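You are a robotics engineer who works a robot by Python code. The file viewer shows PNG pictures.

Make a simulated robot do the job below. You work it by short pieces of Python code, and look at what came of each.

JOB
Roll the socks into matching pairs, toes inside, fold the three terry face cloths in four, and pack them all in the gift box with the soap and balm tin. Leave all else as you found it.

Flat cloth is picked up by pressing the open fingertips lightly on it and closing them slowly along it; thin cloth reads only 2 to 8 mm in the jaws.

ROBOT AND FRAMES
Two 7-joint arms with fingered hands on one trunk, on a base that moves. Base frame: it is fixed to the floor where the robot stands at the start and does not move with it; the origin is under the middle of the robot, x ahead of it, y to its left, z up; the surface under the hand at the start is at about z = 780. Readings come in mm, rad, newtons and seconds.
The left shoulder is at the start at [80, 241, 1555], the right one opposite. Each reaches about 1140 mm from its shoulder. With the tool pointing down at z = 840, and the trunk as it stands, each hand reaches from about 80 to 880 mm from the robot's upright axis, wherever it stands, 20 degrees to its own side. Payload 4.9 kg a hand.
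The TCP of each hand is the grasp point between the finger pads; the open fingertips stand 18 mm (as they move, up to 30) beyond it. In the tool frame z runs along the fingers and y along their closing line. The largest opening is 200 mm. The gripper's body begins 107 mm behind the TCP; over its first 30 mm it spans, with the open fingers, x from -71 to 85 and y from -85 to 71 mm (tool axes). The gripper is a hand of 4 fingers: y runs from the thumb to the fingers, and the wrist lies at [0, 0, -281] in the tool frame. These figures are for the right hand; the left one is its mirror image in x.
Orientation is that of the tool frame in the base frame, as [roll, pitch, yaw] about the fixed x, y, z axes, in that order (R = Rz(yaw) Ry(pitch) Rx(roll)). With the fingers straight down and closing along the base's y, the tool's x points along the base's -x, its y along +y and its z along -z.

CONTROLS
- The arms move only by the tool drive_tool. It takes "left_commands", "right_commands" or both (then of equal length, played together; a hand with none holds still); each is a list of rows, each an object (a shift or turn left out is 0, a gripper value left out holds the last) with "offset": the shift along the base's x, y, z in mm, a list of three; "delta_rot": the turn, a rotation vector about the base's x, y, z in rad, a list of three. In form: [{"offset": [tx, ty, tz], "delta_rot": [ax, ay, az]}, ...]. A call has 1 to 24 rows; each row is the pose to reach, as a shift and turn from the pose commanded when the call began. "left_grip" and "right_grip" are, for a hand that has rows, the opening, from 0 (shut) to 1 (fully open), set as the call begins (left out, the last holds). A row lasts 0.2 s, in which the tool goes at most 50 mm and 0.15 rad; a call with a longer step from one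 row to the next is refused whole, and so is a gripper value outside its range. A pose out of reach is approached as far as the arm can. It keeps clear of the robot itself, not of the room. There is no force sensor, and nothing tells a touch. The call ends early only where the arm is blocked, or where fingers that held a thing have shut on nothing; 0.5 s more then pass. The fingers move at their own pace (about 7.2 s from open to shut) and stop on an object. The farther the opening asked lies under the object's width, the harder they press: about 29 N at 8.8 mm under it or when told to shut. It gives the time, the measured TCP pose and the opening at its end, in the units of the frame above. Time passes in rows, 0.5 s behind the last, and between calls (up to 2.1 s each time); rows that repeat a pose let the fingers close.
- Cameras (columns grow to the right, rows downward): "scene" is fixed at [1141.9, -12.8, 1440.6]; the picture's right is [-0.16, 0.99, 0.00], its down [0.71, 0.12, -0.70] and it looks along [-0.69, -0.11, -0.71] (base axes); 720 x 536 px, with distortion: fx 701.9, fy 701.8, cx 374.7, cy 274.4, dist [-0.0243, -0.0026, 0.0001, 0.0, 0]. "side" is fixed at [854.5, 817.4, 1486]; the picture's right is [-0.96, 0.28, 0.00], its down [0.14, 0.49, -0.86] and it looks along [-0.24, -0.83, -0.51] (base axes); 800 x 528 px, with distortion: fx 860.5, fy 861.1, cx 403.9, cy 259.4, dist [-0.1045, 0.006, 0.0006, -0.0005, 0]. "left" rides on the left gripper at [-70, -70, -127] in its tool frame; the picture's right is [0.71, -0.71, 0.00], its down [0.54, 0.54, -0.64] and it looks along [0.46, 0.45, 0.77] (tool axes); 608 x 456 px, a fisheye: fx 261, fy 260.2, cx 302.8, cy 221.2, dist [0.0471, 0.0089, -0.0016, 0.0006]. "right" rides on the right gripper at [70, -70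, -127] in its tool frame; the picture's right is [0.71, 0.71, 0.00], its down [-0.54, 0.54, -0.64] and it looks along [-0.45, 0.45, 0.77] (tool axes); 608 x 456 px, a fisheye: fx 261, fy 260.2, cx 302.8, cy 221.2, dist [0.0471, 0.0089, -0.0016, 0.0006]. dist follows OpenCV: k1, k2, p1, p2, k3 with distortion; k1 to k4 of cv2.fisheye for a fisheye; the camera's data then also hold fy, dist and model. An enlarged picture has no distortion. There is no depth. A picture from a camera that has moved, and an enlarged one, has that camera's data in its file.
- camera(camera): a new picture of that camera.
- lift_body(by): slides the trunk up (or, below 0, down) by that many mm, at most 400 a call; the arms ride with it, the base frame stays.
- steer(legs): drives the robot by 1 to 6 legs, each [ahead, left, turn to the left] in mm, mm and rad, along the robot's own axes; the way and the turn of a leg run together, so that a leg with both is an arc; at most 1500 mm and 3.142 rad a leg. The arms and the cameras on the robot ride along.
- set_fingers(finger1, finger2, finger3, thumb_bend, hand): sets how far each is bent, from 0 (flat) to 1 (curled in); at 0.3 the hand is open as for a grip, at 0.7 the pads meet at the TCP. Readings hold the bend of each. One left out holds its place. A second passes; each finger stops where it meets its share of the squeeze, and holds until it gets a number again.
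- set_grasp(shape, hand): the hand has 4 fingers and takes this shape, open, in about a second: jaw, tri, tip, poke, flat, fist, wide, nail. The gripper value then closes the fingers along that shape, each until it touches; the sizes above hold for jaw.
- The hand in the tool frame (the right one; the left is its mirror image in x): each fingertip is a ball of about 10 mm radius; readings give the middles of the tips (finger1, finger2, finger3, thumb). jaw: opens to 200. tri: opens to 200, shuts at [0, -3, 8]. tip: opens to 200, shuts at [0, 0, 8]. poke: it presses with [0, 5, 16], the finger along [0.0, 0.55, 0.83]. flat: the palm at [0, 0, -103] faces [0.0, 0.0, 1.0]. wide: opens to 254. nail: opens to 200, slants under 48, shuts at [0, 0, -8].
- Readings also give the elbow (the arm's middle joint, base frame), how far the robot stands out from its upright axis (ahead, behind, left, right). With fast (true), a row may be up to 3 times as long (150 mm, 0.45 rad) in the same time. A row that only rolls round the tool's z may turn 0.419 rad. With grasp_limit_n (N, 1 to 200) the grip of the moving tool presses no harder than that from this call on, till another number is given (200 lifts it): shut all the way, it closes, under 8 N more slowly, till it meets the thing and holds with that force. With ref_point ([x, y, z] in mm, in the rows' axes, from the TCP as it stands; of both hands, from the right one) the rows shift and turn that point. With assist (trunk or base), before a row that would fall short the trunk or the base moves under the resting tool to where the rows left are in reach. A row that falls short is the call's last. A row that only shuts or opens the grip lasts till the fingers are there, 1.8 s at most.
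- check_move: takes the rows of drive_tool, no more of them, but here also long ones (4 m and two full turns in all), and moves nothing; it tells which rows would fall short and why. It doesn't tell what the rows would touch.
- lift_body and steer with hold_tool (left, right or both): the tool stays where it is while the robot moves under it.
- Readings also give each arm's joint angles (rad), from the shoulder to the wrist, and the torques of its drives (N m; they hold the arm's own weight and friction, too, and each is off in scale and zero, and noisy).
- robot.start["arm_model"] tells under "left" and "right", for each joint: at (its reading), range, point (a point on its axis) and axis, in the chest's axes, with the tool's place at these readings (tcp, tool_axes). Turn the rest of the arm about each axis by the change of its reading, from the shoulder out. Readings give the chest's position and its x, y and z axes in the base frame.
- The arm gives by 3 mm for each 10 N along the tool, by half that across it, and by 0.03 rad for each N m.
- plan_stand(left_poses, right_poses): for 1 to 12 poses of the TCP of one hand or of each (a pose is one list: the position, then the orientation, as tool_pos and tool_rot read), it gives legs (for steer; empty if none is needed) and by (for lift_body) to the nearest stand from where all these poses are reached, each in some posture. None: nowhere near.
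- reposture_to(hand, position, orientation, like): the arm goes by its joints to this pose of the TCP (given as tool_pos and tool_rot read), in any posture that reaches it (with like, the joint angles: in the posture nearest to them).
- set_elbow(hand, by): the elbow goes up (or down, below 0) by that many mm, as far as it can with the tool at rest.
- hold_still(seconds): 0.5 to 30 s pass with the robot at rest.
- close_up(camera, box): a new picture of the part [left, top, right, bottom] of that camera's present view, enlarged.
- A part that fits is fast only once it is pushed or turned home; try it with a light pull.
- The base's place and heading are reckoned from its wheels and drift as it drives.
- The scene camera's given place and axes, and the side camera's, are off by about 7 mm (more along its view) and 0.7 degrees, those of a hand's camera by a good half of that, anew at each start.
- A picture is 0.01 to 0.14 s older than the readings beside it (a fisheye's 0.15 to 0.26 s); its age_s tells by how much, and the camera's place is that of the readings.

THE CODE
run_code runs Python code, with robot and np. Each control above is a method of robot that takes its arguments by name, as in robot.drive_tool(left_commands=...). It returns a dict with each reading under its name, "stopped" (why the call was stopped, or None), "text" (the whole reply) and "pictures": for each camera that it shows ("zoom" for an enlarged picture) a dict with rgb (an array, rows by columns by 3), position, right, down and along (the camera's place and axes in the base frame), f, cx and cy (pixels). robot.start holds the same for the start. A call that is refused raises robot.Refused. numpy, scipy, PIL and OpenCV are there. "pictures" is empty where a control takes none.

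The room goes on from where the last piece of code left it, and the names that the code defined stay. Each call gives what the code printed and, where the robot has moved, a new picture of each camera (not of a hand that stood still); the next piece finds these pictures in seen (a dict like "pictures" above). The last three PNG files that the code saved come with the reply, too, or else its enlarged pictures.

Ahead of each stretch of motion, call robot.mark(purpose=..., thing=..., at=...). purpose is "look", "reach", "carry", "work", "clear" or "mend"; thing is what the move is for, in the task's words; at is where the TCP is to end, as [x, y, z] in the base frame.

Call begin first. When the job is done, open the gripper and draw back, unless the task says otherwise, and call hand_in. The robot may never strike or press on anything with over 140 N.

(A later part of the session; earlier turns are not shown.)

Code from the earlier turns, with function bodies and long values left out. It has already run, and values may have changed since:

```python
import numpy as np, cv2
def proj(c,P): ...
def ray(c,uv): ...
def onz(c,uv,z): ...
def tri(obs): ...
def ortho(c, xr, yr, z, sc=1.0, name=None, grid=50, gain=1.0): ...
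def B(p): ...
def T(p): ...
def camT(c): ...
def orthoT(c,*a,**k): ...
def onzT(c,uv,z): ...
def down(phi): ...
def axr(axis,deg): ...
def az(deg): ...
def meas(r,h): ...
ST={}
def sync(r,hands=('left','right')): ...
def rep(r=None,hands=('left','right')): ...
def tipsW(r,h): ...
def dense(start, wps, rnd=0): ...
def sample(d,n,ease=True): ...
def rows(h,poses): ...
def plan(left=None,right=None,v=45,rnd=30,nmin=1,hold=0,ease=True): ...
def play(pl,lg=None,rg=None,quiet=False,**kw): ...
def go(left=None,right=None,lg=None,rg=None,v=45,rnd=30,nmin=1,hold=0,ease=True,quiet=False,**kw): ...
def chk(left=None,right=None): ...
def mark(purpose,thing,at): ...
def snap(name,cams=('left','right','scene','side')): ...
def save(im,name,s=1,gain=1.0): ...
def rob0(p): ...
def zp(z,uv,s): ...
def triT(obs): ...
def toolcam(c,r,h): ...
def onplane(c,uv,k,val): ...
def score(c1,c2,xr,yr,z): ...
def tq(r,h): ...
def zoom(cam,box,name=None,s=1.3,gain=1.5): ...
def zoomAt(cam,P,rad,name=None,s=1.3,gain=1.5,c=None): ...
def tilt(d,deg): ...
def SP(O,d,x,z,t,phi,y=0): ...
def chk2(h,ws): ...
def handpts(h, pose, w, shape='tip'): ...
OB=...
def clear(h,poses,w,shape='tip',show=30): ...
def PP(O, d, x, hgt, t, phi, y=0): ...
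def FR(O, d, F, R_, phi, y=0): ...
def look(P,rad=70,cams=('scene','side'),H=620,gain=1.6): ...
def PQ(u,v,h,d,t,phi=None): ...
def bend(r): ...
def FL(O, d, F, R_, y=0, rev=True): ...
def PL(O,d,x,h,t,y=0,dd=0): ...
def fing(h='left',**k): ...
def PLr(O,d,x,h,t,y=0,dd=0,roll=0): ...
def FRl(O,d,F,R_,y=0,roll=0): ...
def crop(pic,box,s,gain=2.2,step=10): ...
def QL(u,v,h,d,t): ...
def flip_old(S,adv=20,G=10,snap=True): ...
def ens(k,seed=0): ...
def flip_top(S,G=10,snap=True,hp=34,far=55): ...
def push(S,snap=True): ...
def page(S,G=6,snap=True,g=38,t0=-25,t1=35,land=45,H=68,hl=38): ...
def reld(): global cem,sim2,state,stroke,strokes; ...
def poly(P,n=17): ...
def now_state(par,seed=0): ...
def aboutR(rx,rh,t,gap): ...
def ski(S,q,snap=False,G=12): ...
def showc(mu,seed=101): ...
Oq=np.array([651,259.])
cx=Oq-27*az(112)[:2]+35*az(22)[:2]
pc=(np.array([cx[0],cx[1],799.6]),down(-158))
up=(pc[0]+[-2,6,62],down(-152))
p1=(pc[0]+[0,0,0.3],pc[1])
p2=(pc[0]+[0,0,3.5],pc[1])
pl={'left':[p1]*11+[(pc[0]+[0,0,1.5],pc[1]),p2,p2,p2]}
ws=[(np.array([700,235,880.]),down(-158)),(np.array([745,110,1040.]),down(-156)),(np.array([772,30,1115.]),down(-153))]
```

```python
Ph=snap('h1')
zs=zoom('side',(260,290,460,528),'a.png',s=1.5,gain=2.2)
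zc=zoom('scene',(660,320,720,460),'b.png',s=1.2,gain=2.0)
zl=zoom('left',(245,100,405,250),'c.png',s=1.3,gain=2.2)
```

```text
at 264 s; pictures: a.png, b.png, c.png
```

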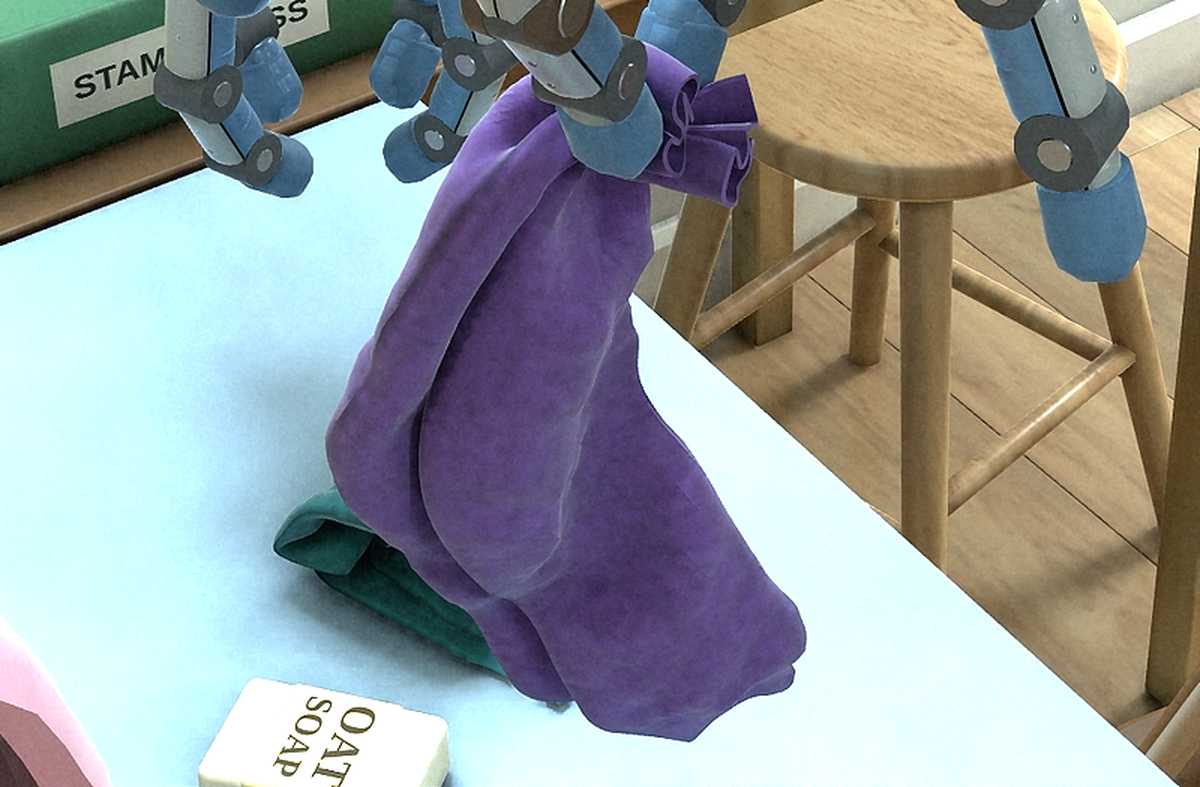

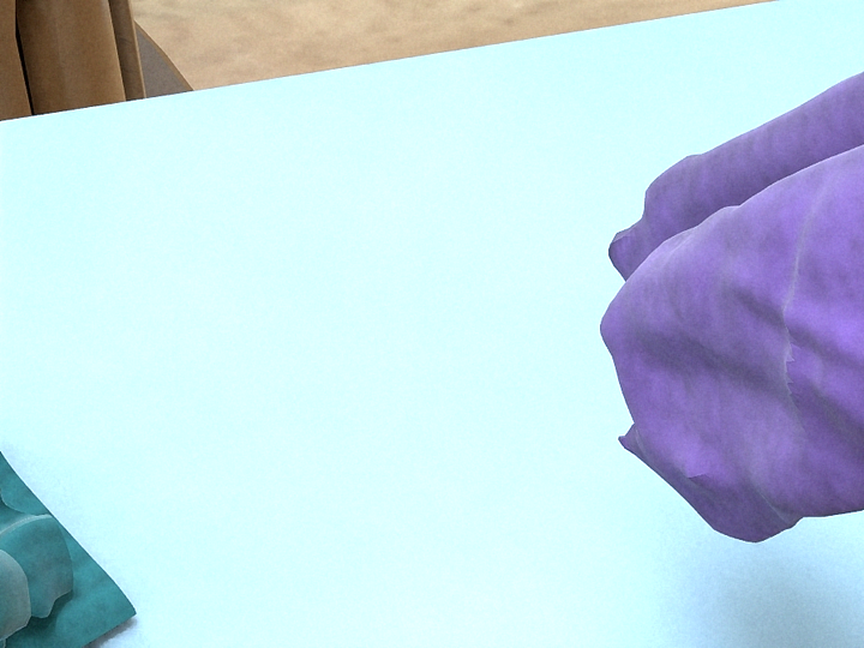

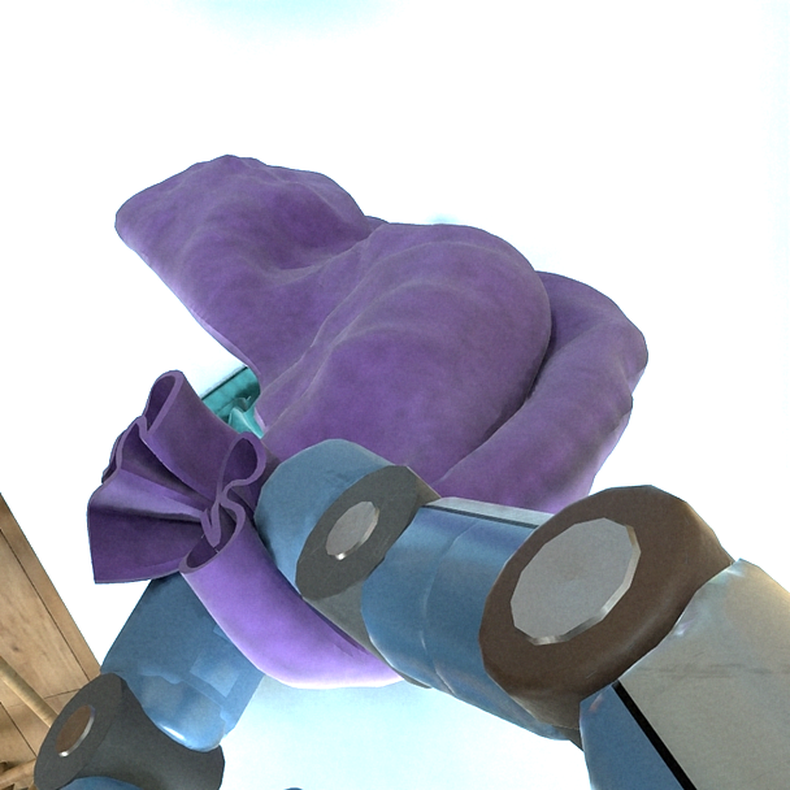

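```python
def zz(z,uv,s): return (z,(uv[0]/s,uv[1]/s))
print(triT([zz(zs,(792,680),1.5),zz(zc,(610,245),1.2)]), triT([zz(zs,(803,640),1.5),zz(zl,(117,225),1.3)]), triT([zz(zs,(692,740),1.5),zz(zl,(228,156),1.3)]), triT([zz(zs,(326,440),1.5),zz(zl,(648,350),1.3)]), triT([zz(zs,(540,700),1.5),zz(zc,(755,540),1.2)]))
```

```text
(array([712.3,   4.5, 862.1]), array([1.4, 1.4])) (array([713.3,   8.8, 881.1]), array([0.4, 0.4])) (array([753.1,  12.6, 867.8]), array([1.8, 1.8])) (array([ 845.6,  -14.4, 1007.7]), array([2., 2.])) (array([791.6, -14.7, 881.7]), array([2.8, 2.8]))
at 264 s; pictures: none, as the robot has not moved
```

```python
ws=[(np.array([757,8,1042.]),down(-158)),(np.array([746,92,965.]),down(-158)),(np.array([730,195,860.]),down(-155)),(np.array([721,246,812.]),down(-153))]
clear('left',ws,0); chk2('left',ws)
mark('mend','purple socks',ws[-1][0])
go(ws,v=30,rnd=30)
Pa=snap('h2',('left','scene'))
orthoT(Pa['left'],(620,880),(-90,290),790,2.8,'b.png',grid=20,gain=1.8)
zoom('scene',(620,350,720,490),'a.png',s=1.1,gain=1.8);
```

```text
clear {'table': (13.5, 3, 1)}
left ['every row is in reach']
left pos [720.4 246.3 812.3] err [-0.6  0.3  0.3] roterr 0.2 y [-0.89 -0.45  0.  ] z [-0. -0. -1.] w 0.0 tip q [ 0.98  1.18 -2.4   1.81  0.86 -0.96 -1.44]
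t 269.4 stopped None base [257. -16.] 0.0 chest z 1554.5
at 270 s; pictures: scene, left, side, b.png, a.png
```

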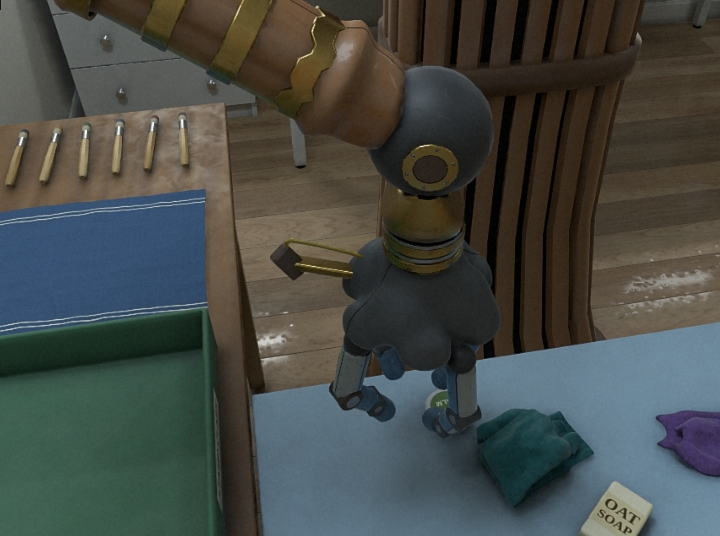

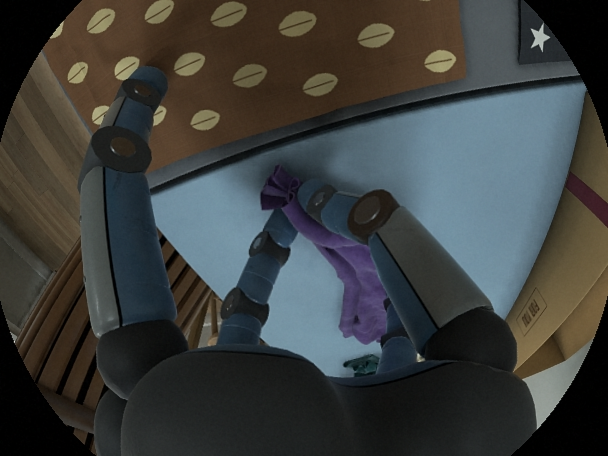

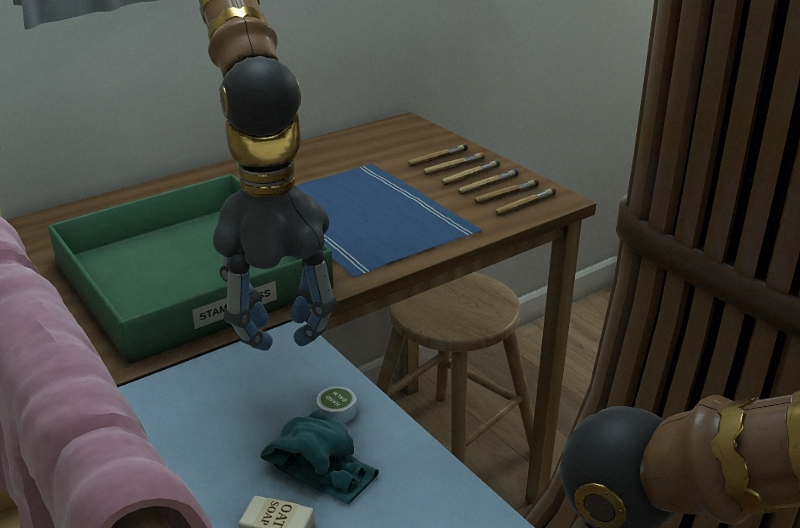

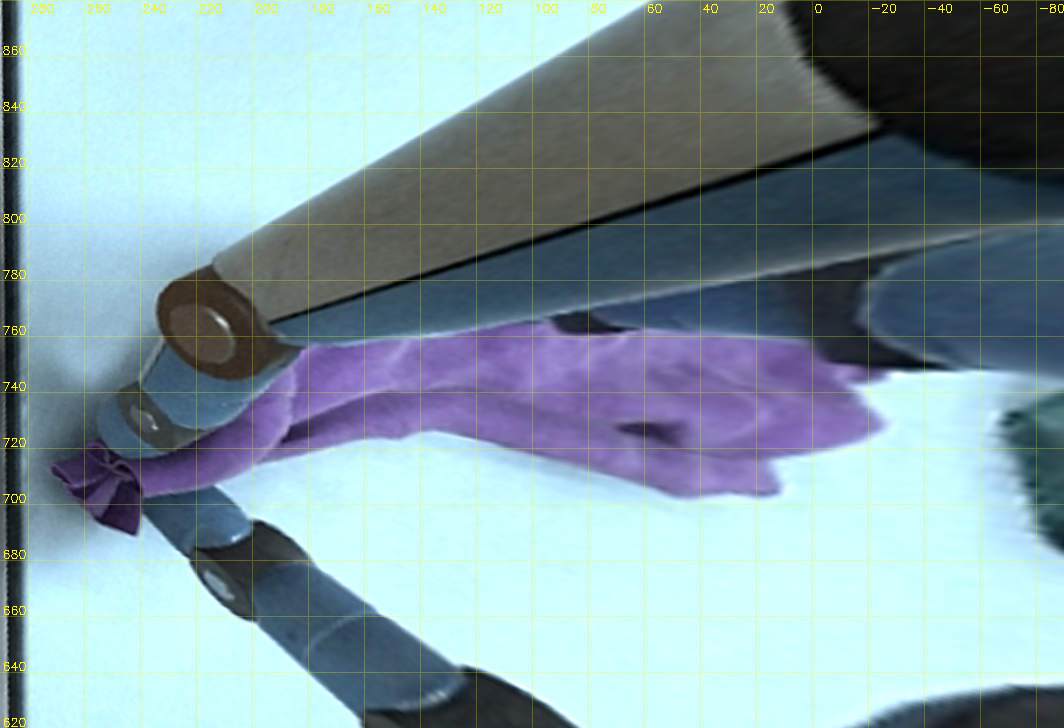

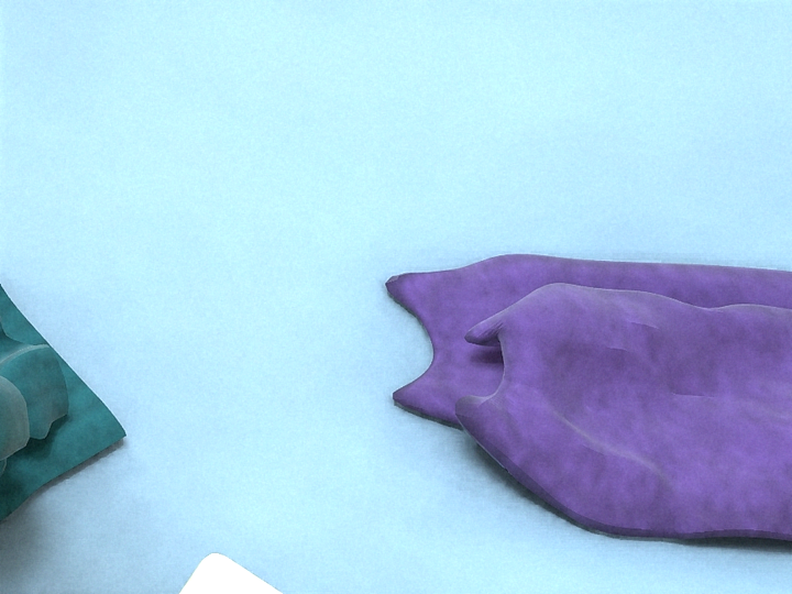

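```python
a=(np.array([721,246,804.]),down(-153)); 
ws=[(np.array([721,246,815.]),down(-153)),(np.array([724,225,880.]),down(-146)),(np.array([738,60,905.]),down(-104))]
mark('clear','purple socks',ws[-1][0])
play({'left':[a]*8},lg=62/200,quiet=True)
go(ws,v=42,rnd=30)
Pa=snap('h3',('left','scene'))
orthoT(Pa['left'],(640,860),(-70,290),788,3.2,'b.png',grid=20,gain=1.8)
zoom('scene',(620,370,720,490),'a.png',s=1.1,gain=1.8);
```

```text
left pos [737.1  59.  905.5] err [-0.9 -1.   0.5] roterr 0.2 y [-0.24 -0.97 -0.  ] z [ 0.  0. -1.] w 61.9 tip q [ 0.8   0.92 -2.03  1.91  0.8  -1.44 -0.5 ]
t 273.6 stopped None base [256. -16.] 0.0 chest z 1554.5
at 274 s; pictures: scene, left, side, b.png, a.png
```

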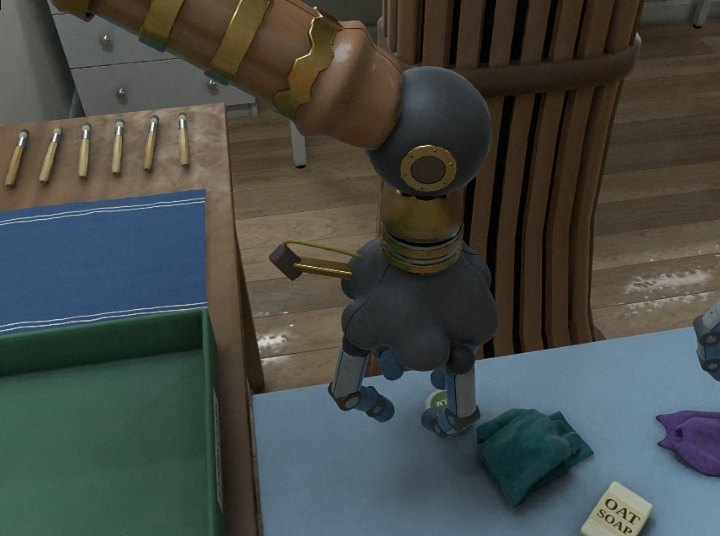

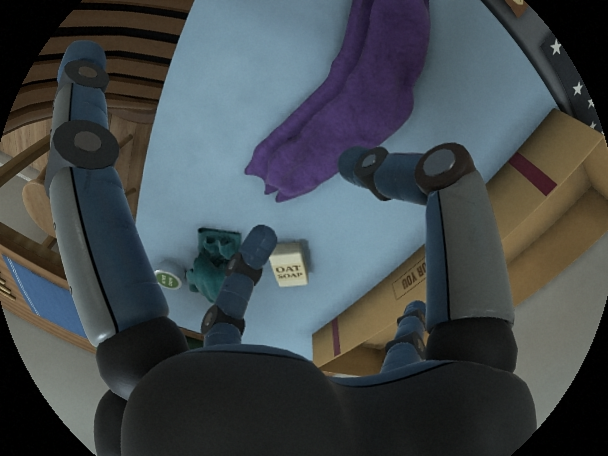

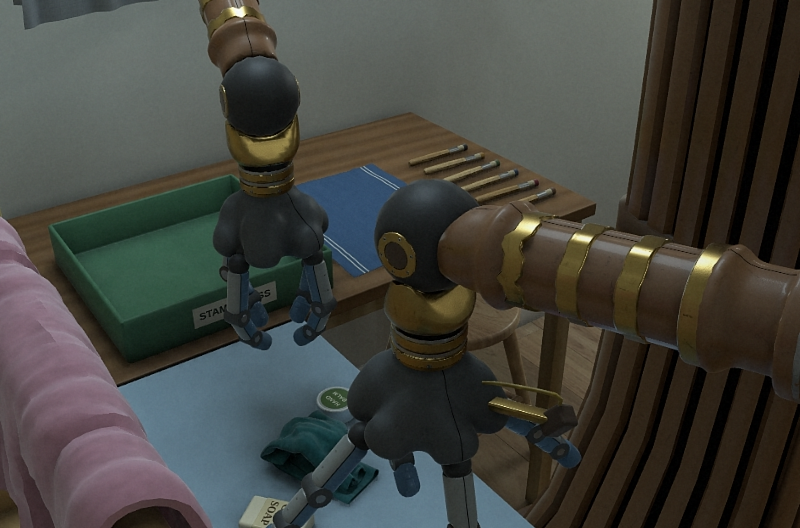

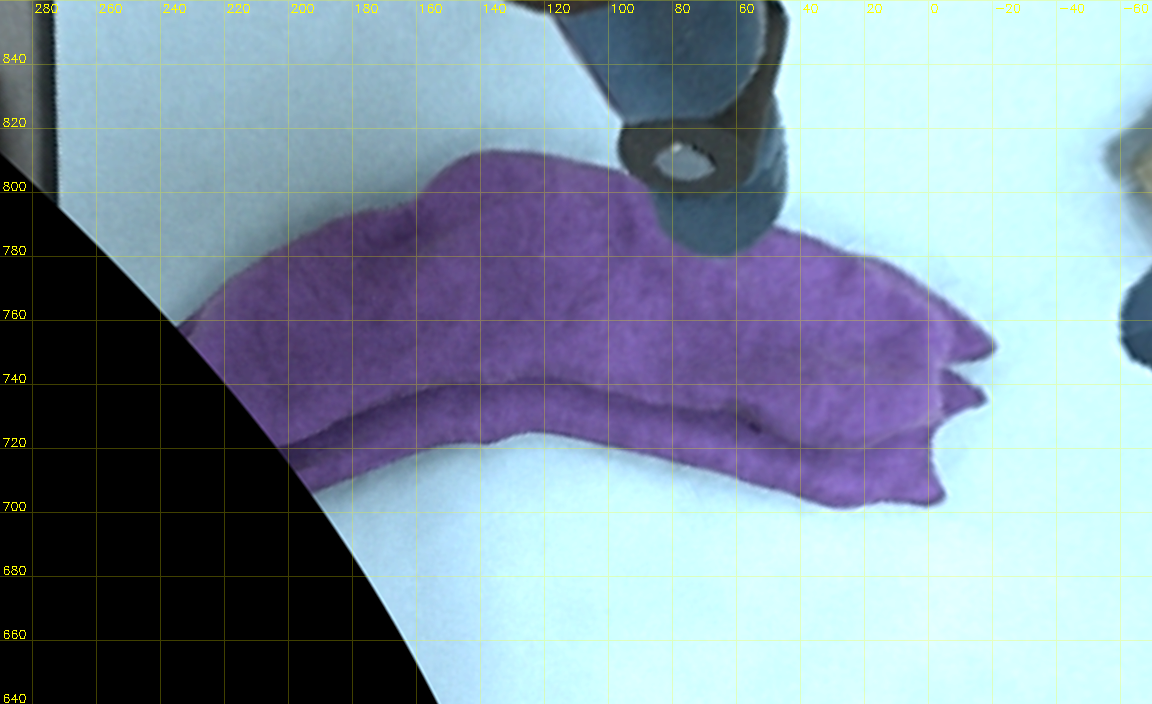

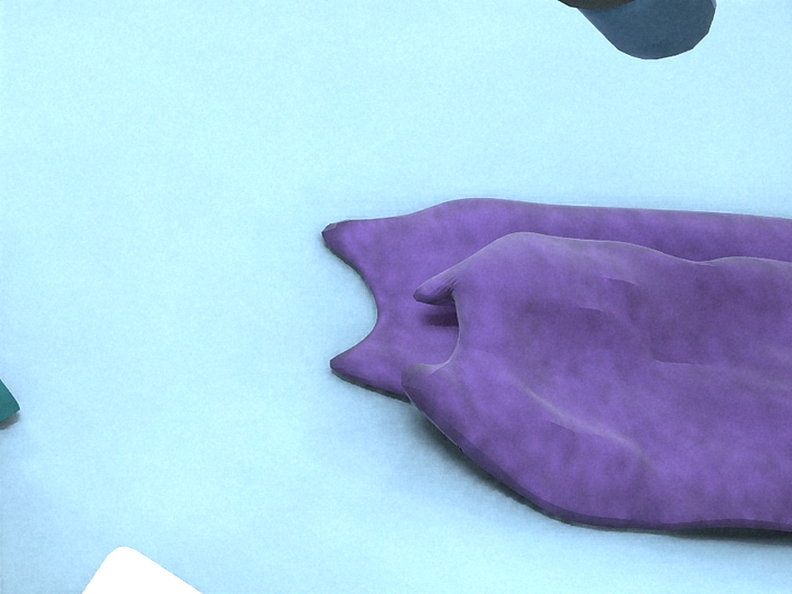

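```python
O5=(734,-3); d5=76
OB['teal']=([680,-205,780],[782,-95,832])
p0,w0=FRl(O5,d5,(60,18.5),(-25,11.0))
up=(p0[0]+[0,0,45],p0[1])
p1,w1=FRl(O5,d5,(59,19),(38,13.5))
clear('left',[up,p0,p1],[w0,w0,1],show=45); print(w0)
mark('reach','purple socks',p0[0])
go([up,p0],lg=w0/200,v=30,rnd=20)
print(tipsW(ST['r'],'left'))
zoomAt('left',(740,20,790),70,'a.png',s=1.2,gain=1.9)
zoom('scene',(620,370,720,490),'b.png',s=1.1,gain=1.8);
```

```text
clear {'soap': (33.5, 1, 0), 'teal': (22.2, 1, 1), 'table': (0.5, 1, 1)}
65.33024082938006
left pos [738.1  12.5 803.1] err [-0.  -0.8  0.4] roterr 0.3 y [-0.24 -0.97 -0.08] z [ 0.02  0.08 -1.  ] w 63.6 tip q [ 0.58  0.8  -2.02  1.61  0.7  -1.36 -0.46]
t 275.0 stopped None base [257. -16.] 0.0 chest z 1554.7
[[596.2  46.6 816.2]
 [728.1 -27.5 792. ]
 [878.6 -24.8 814.9]
 [748.9  53.2 799.4]]
at 275 s; pictures: scene, left, side, a.png, b.png
```

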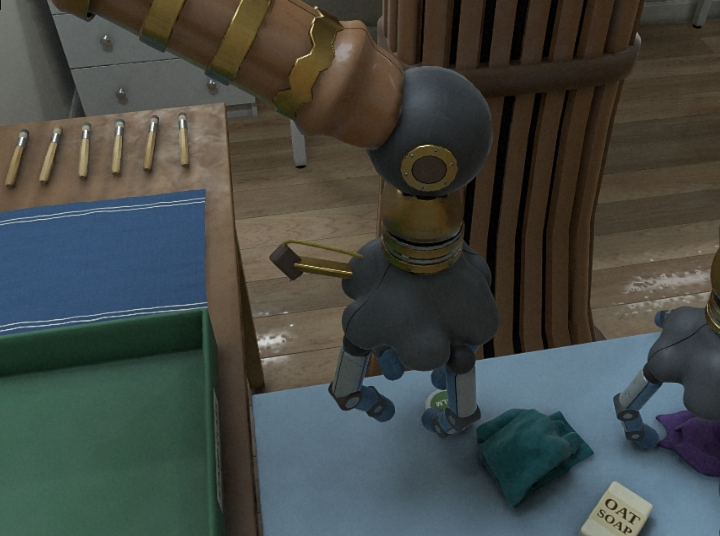

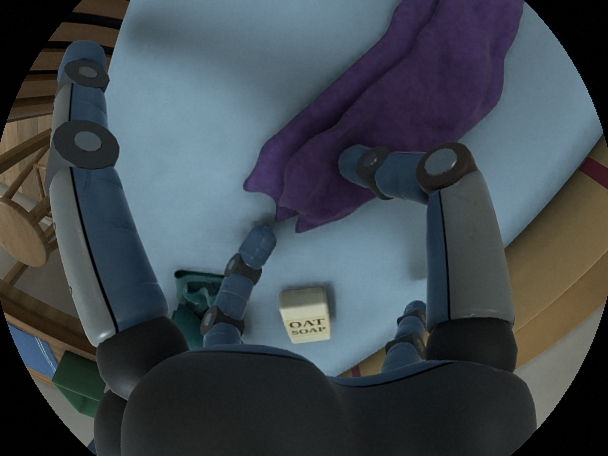

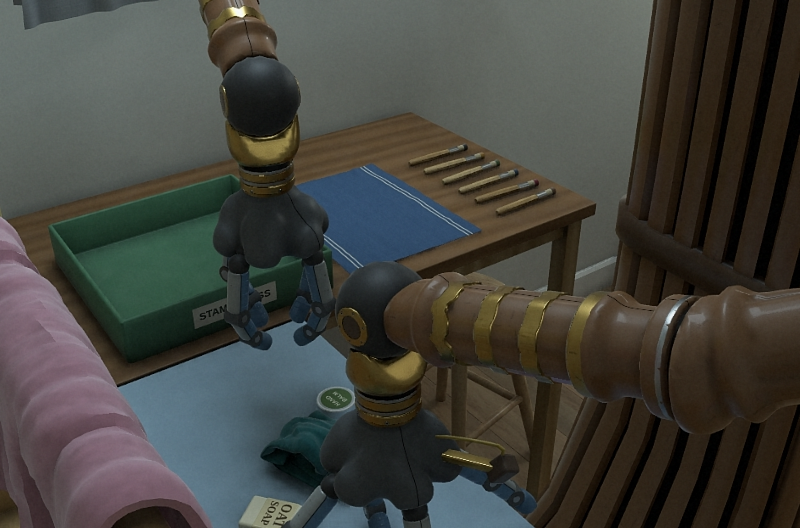

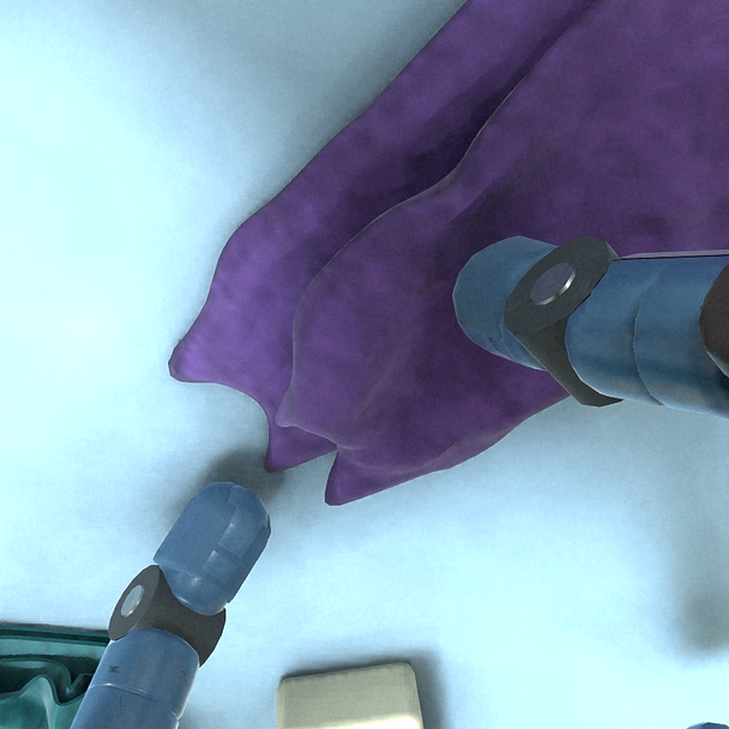

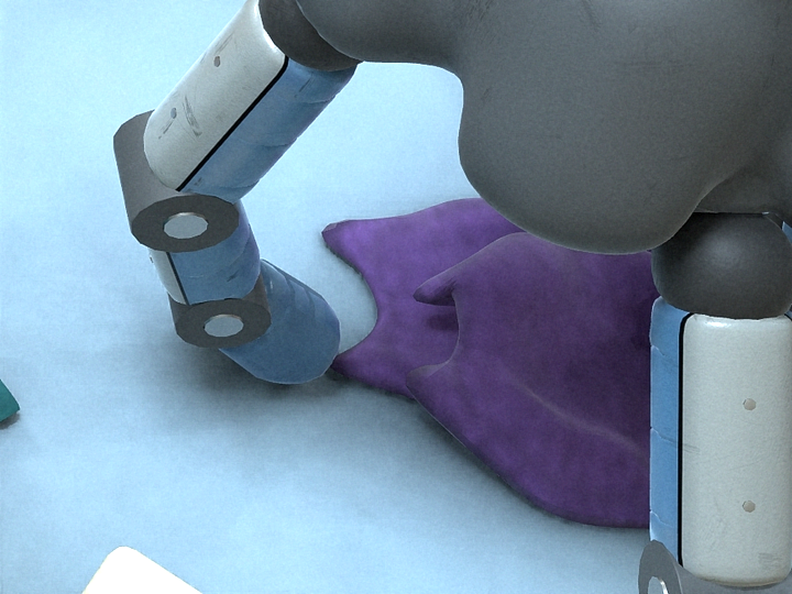

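```python
pa,_=FRl(O5,d5,(59,16.5),(-22,10.0))
pm,_=FRl(O5,d5,(59,16.5),(14,10.0))
p1,_=FRl(O5,d5,(59,17.5),(38,12.0))
mark('work','purple socks',p1[0])
pl=plan([pm,p1],nmin=11,rnd=0,ease=False); pl['left']=[pa]+[(p+[0,0,-1.2*max(0,1-i/6)],R) for i,(p,R) in enumerate(pl['left'])]+[(p1[0]+[0,0,2],p1[1])]*2
play(pl,lg=0,grasp_limit_n=10)
print(tipsW(ST['r'],'left'))
zoomAt('left',(745,40,795),60,'a.png',s=1.3,gain=2.0)
zoom('scene',(640,370,720,490),'b.png',s=1.1,gain=1.8);
```

```text
left pos [744.7  41.5 805. ] err [-0.6 -0.6  0.5] roterr 0.4 y [-0.24 -0.94 -0.25] z [ 0.06  0.24 -0.97] w 0.0 tip q [ 0.52  0.82 -2.03  1.59  0.65 -1.48 -0.4 ]
t 278.3 stopped None base [257. -16.] 0.0 chest z 1554.6
[[617.5  73.3 806.6]
 [741.8  29.8 790.5]
 [871.4   9.4 805.3]
 [747.4  49.4 796.6]]
at 278 s; pictures: scene, left, side, a.png, b.png
```

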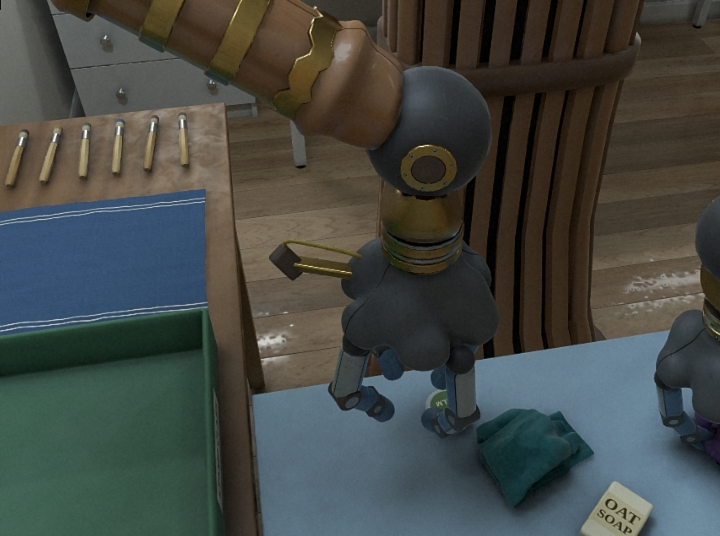

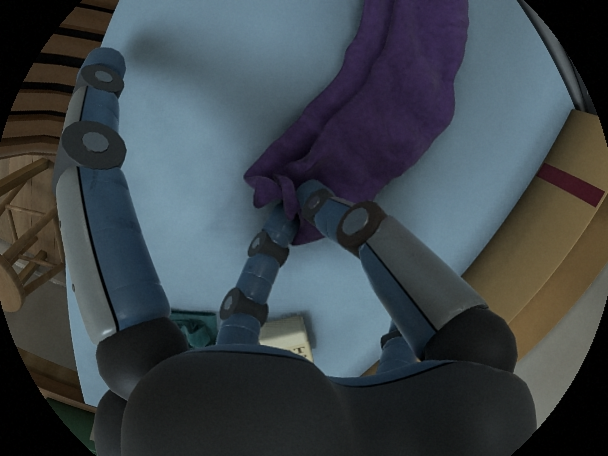

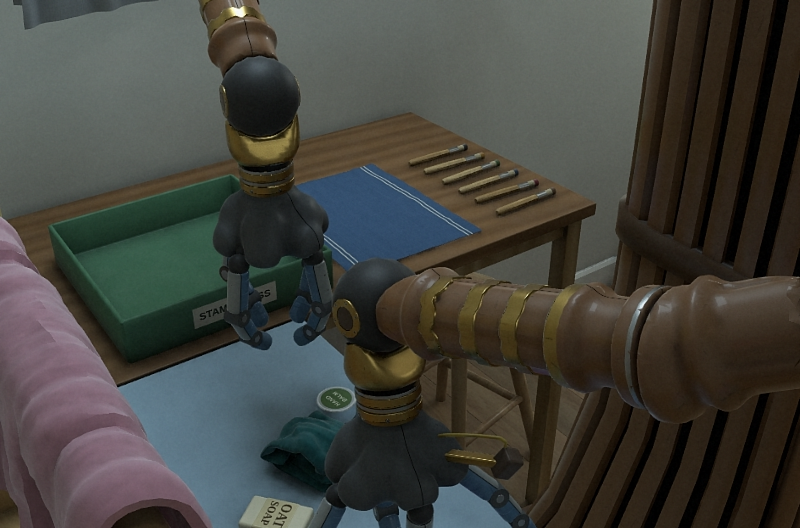

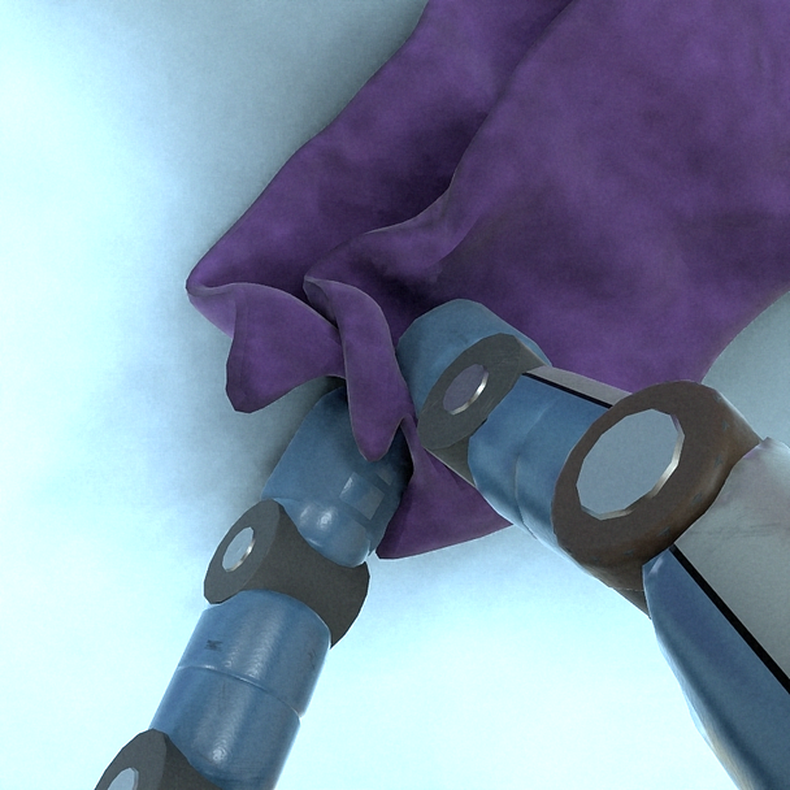

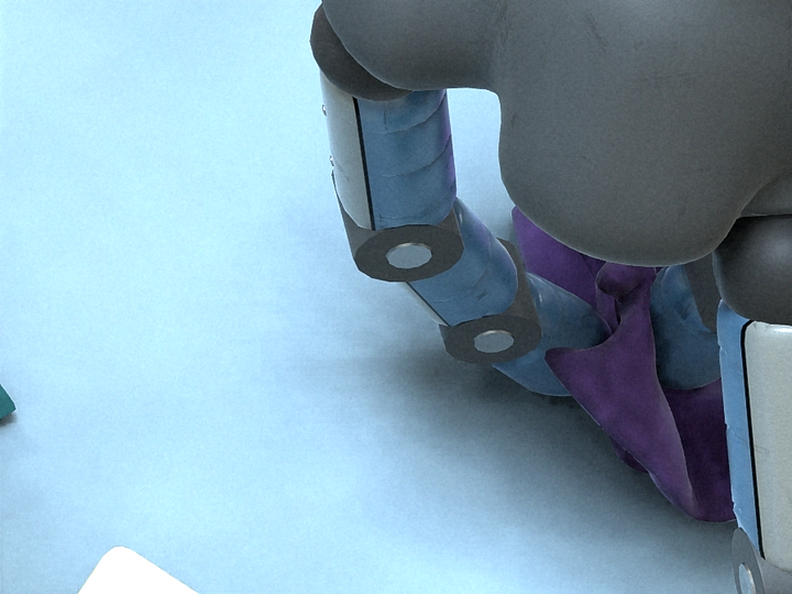

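```python
ws=[PL(O5,d5,52,36,2),PL(O5,d5,84,54,28,0,2),PL(O5,d5,116,38,46,0,4),PL(O5,d5,119,33,48,0,4)]
clear('left',ws,0); chk2('left',ws)
mark('work','purple socks',ws[-1][0])
go(ws,v=32,rnd=15)
print(tipsW(ST['r'],'left'))
zoomAt('left',(760,100,800),70,'a.png',s=1.3,gain=2.1);
```

```text
clear {'table': (11.7, 3, 3)}
left ['every row is in reach']
left pos [763.6 118.3 818.4] err [-0.2 -0.   0. ] roterr 0.3 y [-0.11 -0.66  0.74] z [-0.13 -0.73 -0.67] w 0.0 tip q [ 1.22  0.74 -2.    1.36  1.7  -1.02 -1.7 ]
t 281.3 stopped None base [257. -16.] 0.0 chest z 1554.7
[[649.2 132.6 814.6]
 [759.   98.9 822.8]
 [876.6  94.6 814. ]
 [762.7 114.  807.7]]
at 281 s; pictures: scene, left, side, a.png
```

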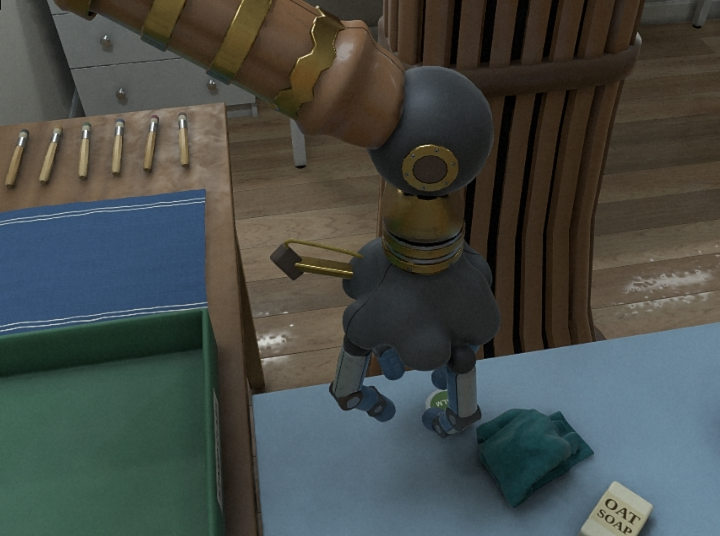

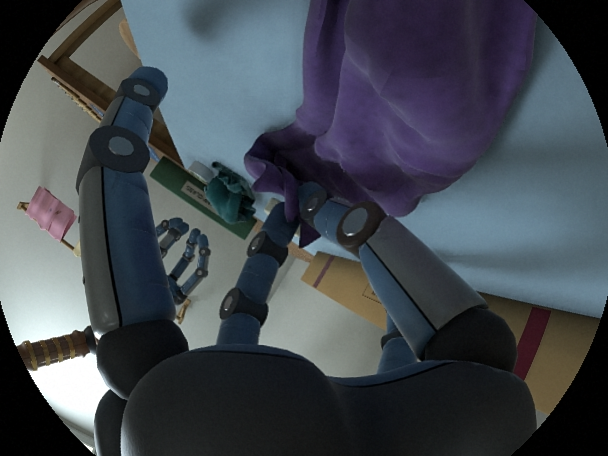

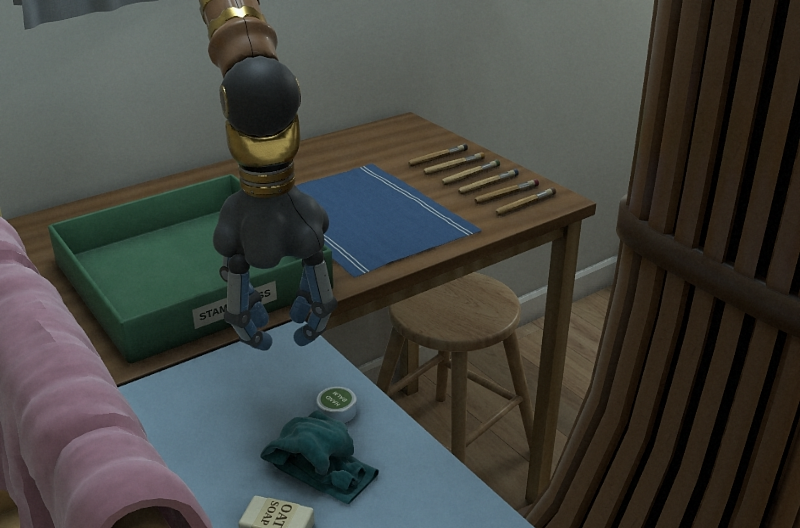

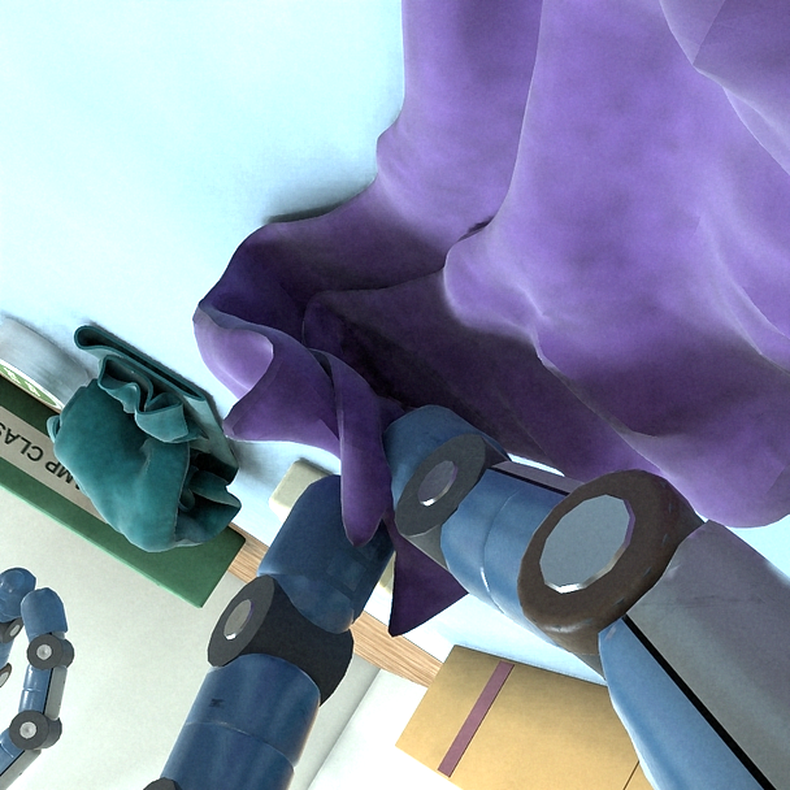

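```python
print(onzT(seen['left'],(260,134),786), onzT(seen['left'],(298,118),786))
r1,g1=FRl(O5,d5,(140,25),(110,41)); r2,g2=FRl(O5,d5,(166,26),(112,40)); print(g1,g2)
top=QL(758,98,100,82,0)
mark('clear','purple socks',top[0])
pl=plan([r1,r2],nmin=7,rnd=0,ease=False); pl['left']=[ST['left']]+pl['left']
play(pl,lg=g2/200,quiet=True)
go([(r2[0]+[0,2,35],r2[1]),top],lg=46/200,v=35,rnd=15)
Pa=snap('h4',('left','scene'))
orthoT(Pa['left'],(660,860),(10,290),795,3.5,'b.png',grid=20,gain=1.8)
zoomAt('left',(758,105,795),85,'a.png',s=1.3,gain=1.9);
```

```text
[715.7  95.8 786. ] [727.2 148.4 786. ]
14.0 35.78530272392541
left pos [757.5  97.4 888.5] err [-0.5 -0.6  0.5] roterr 0.2 y [-0.14 -0.99  0.  ] z [ 0. -0. -1.] w 46.1 tip q [ 0.84  0.98 -2.07  1.86  0.84 -1.34 -0.44]
t 285.9 stopped None base [256. -16.] 0.002 chest z 1554.7
at 286 s; pictures: scene, left, side, b.png, a.png
```

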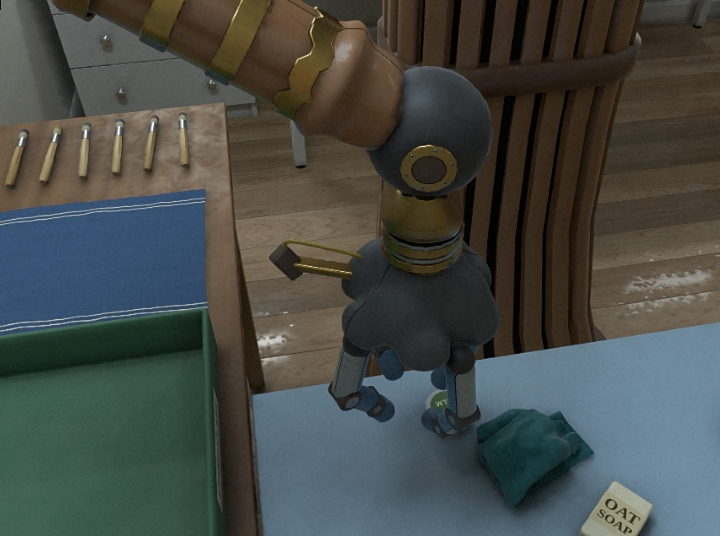

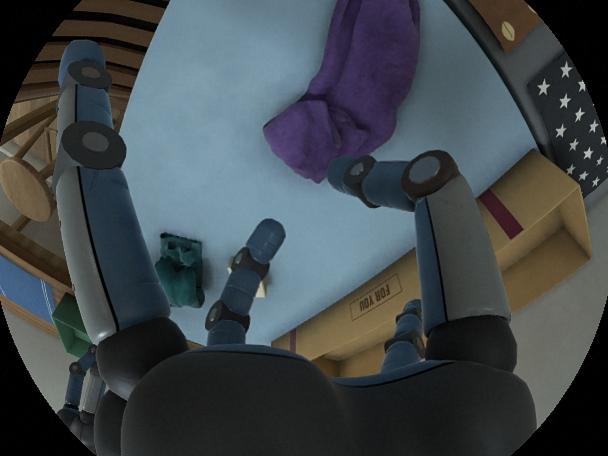

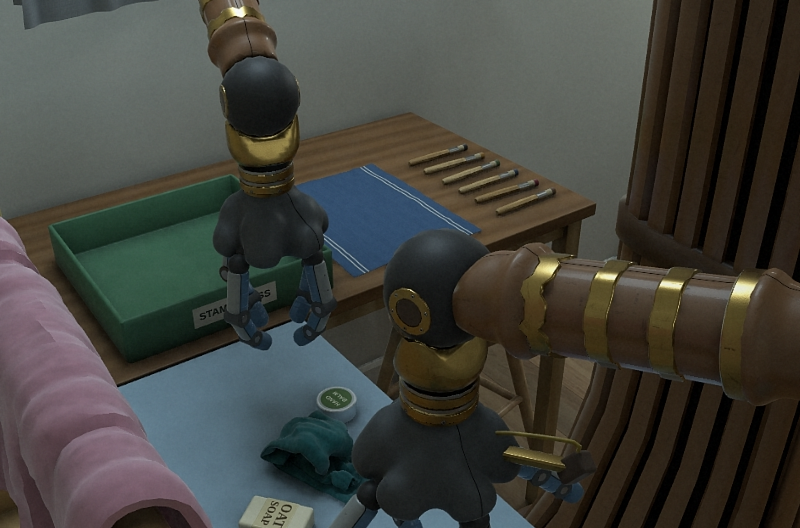

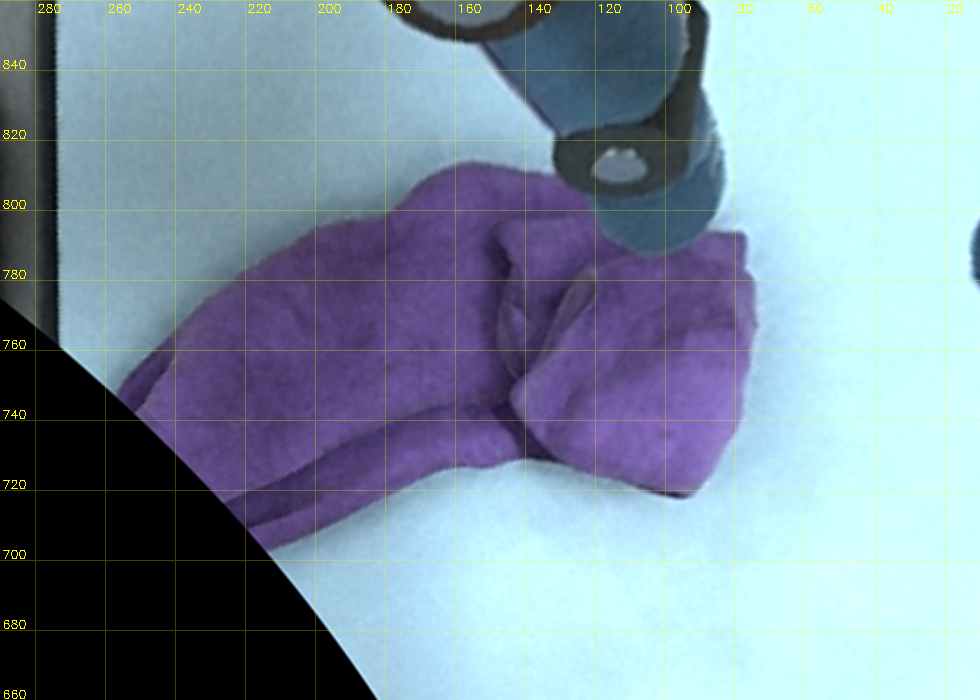

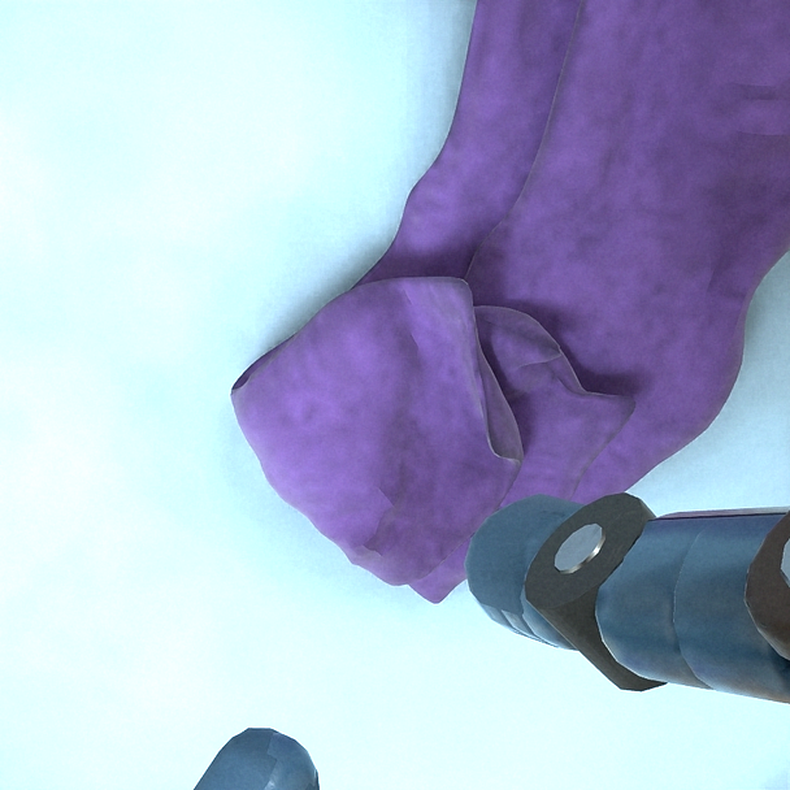

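```python
O6=(757,80); d6=79
p0,w0=FRl(O6,d6,(42,26),(-15,10.6))
pm,_=FRl(O6,d6,(41,24),(4,10.6))
p1,_=FRl(O6,d6,(39,23.5),(19,14))
up=(p0[0]+[0,-3,45],p0[1]); print(w0)
clear('left',[up,p0,pm,p1],[w0,w0,20,2])
mark('reach','purple socks',p0[0])
go([up,p0],lg=w0/200,v=30,rnd=15,quiet=True)
print(tipsW(ST['r'],'left'))
zoomAt('left',(760,105,795),65,'a.png',s=1.1,gain=2.0)
mark('work','purple socks',p1[0])
go([pm,p1],lg=0,nmin=7,hold=2,rnd=0,ease=False,grasp_limit_n=10)
print(tipsW(ST['r'],'left'))
zoomAt('left',(762,112,800),65,'b.png',s=1.3,gain=2.1);
```

```text
39.04371262039676
clear {'table': (-0.0, 2, 1)}
[[615.3 114.8 818.6]
 [754.   65.2 792. ]
 [900.3  59.1 819.1]
 [763.2 120.2 806.5]]
left pos [761.9 104.7 806.6] err [-0.  -0.4  0.6] roterr 0.3 y [-0.17 -0.89 -0.43] z [ 0.08  0.42 -0.9 ] w 0.0 tip q [ 0.48  0.89 -2.09  1.54  0.68 -1.57 -0.32]
t 290.2 stopped None base [257. -16.] 0.0 chest z 1554.7
[[628.8 129.  811.3]
 [759.9  99.9 791.7]
 [894.1  77.2 811.3]
 [765.4 119.8 802.2]]
at 290 s; pictures: scene, left, side, a.png, b.png
```

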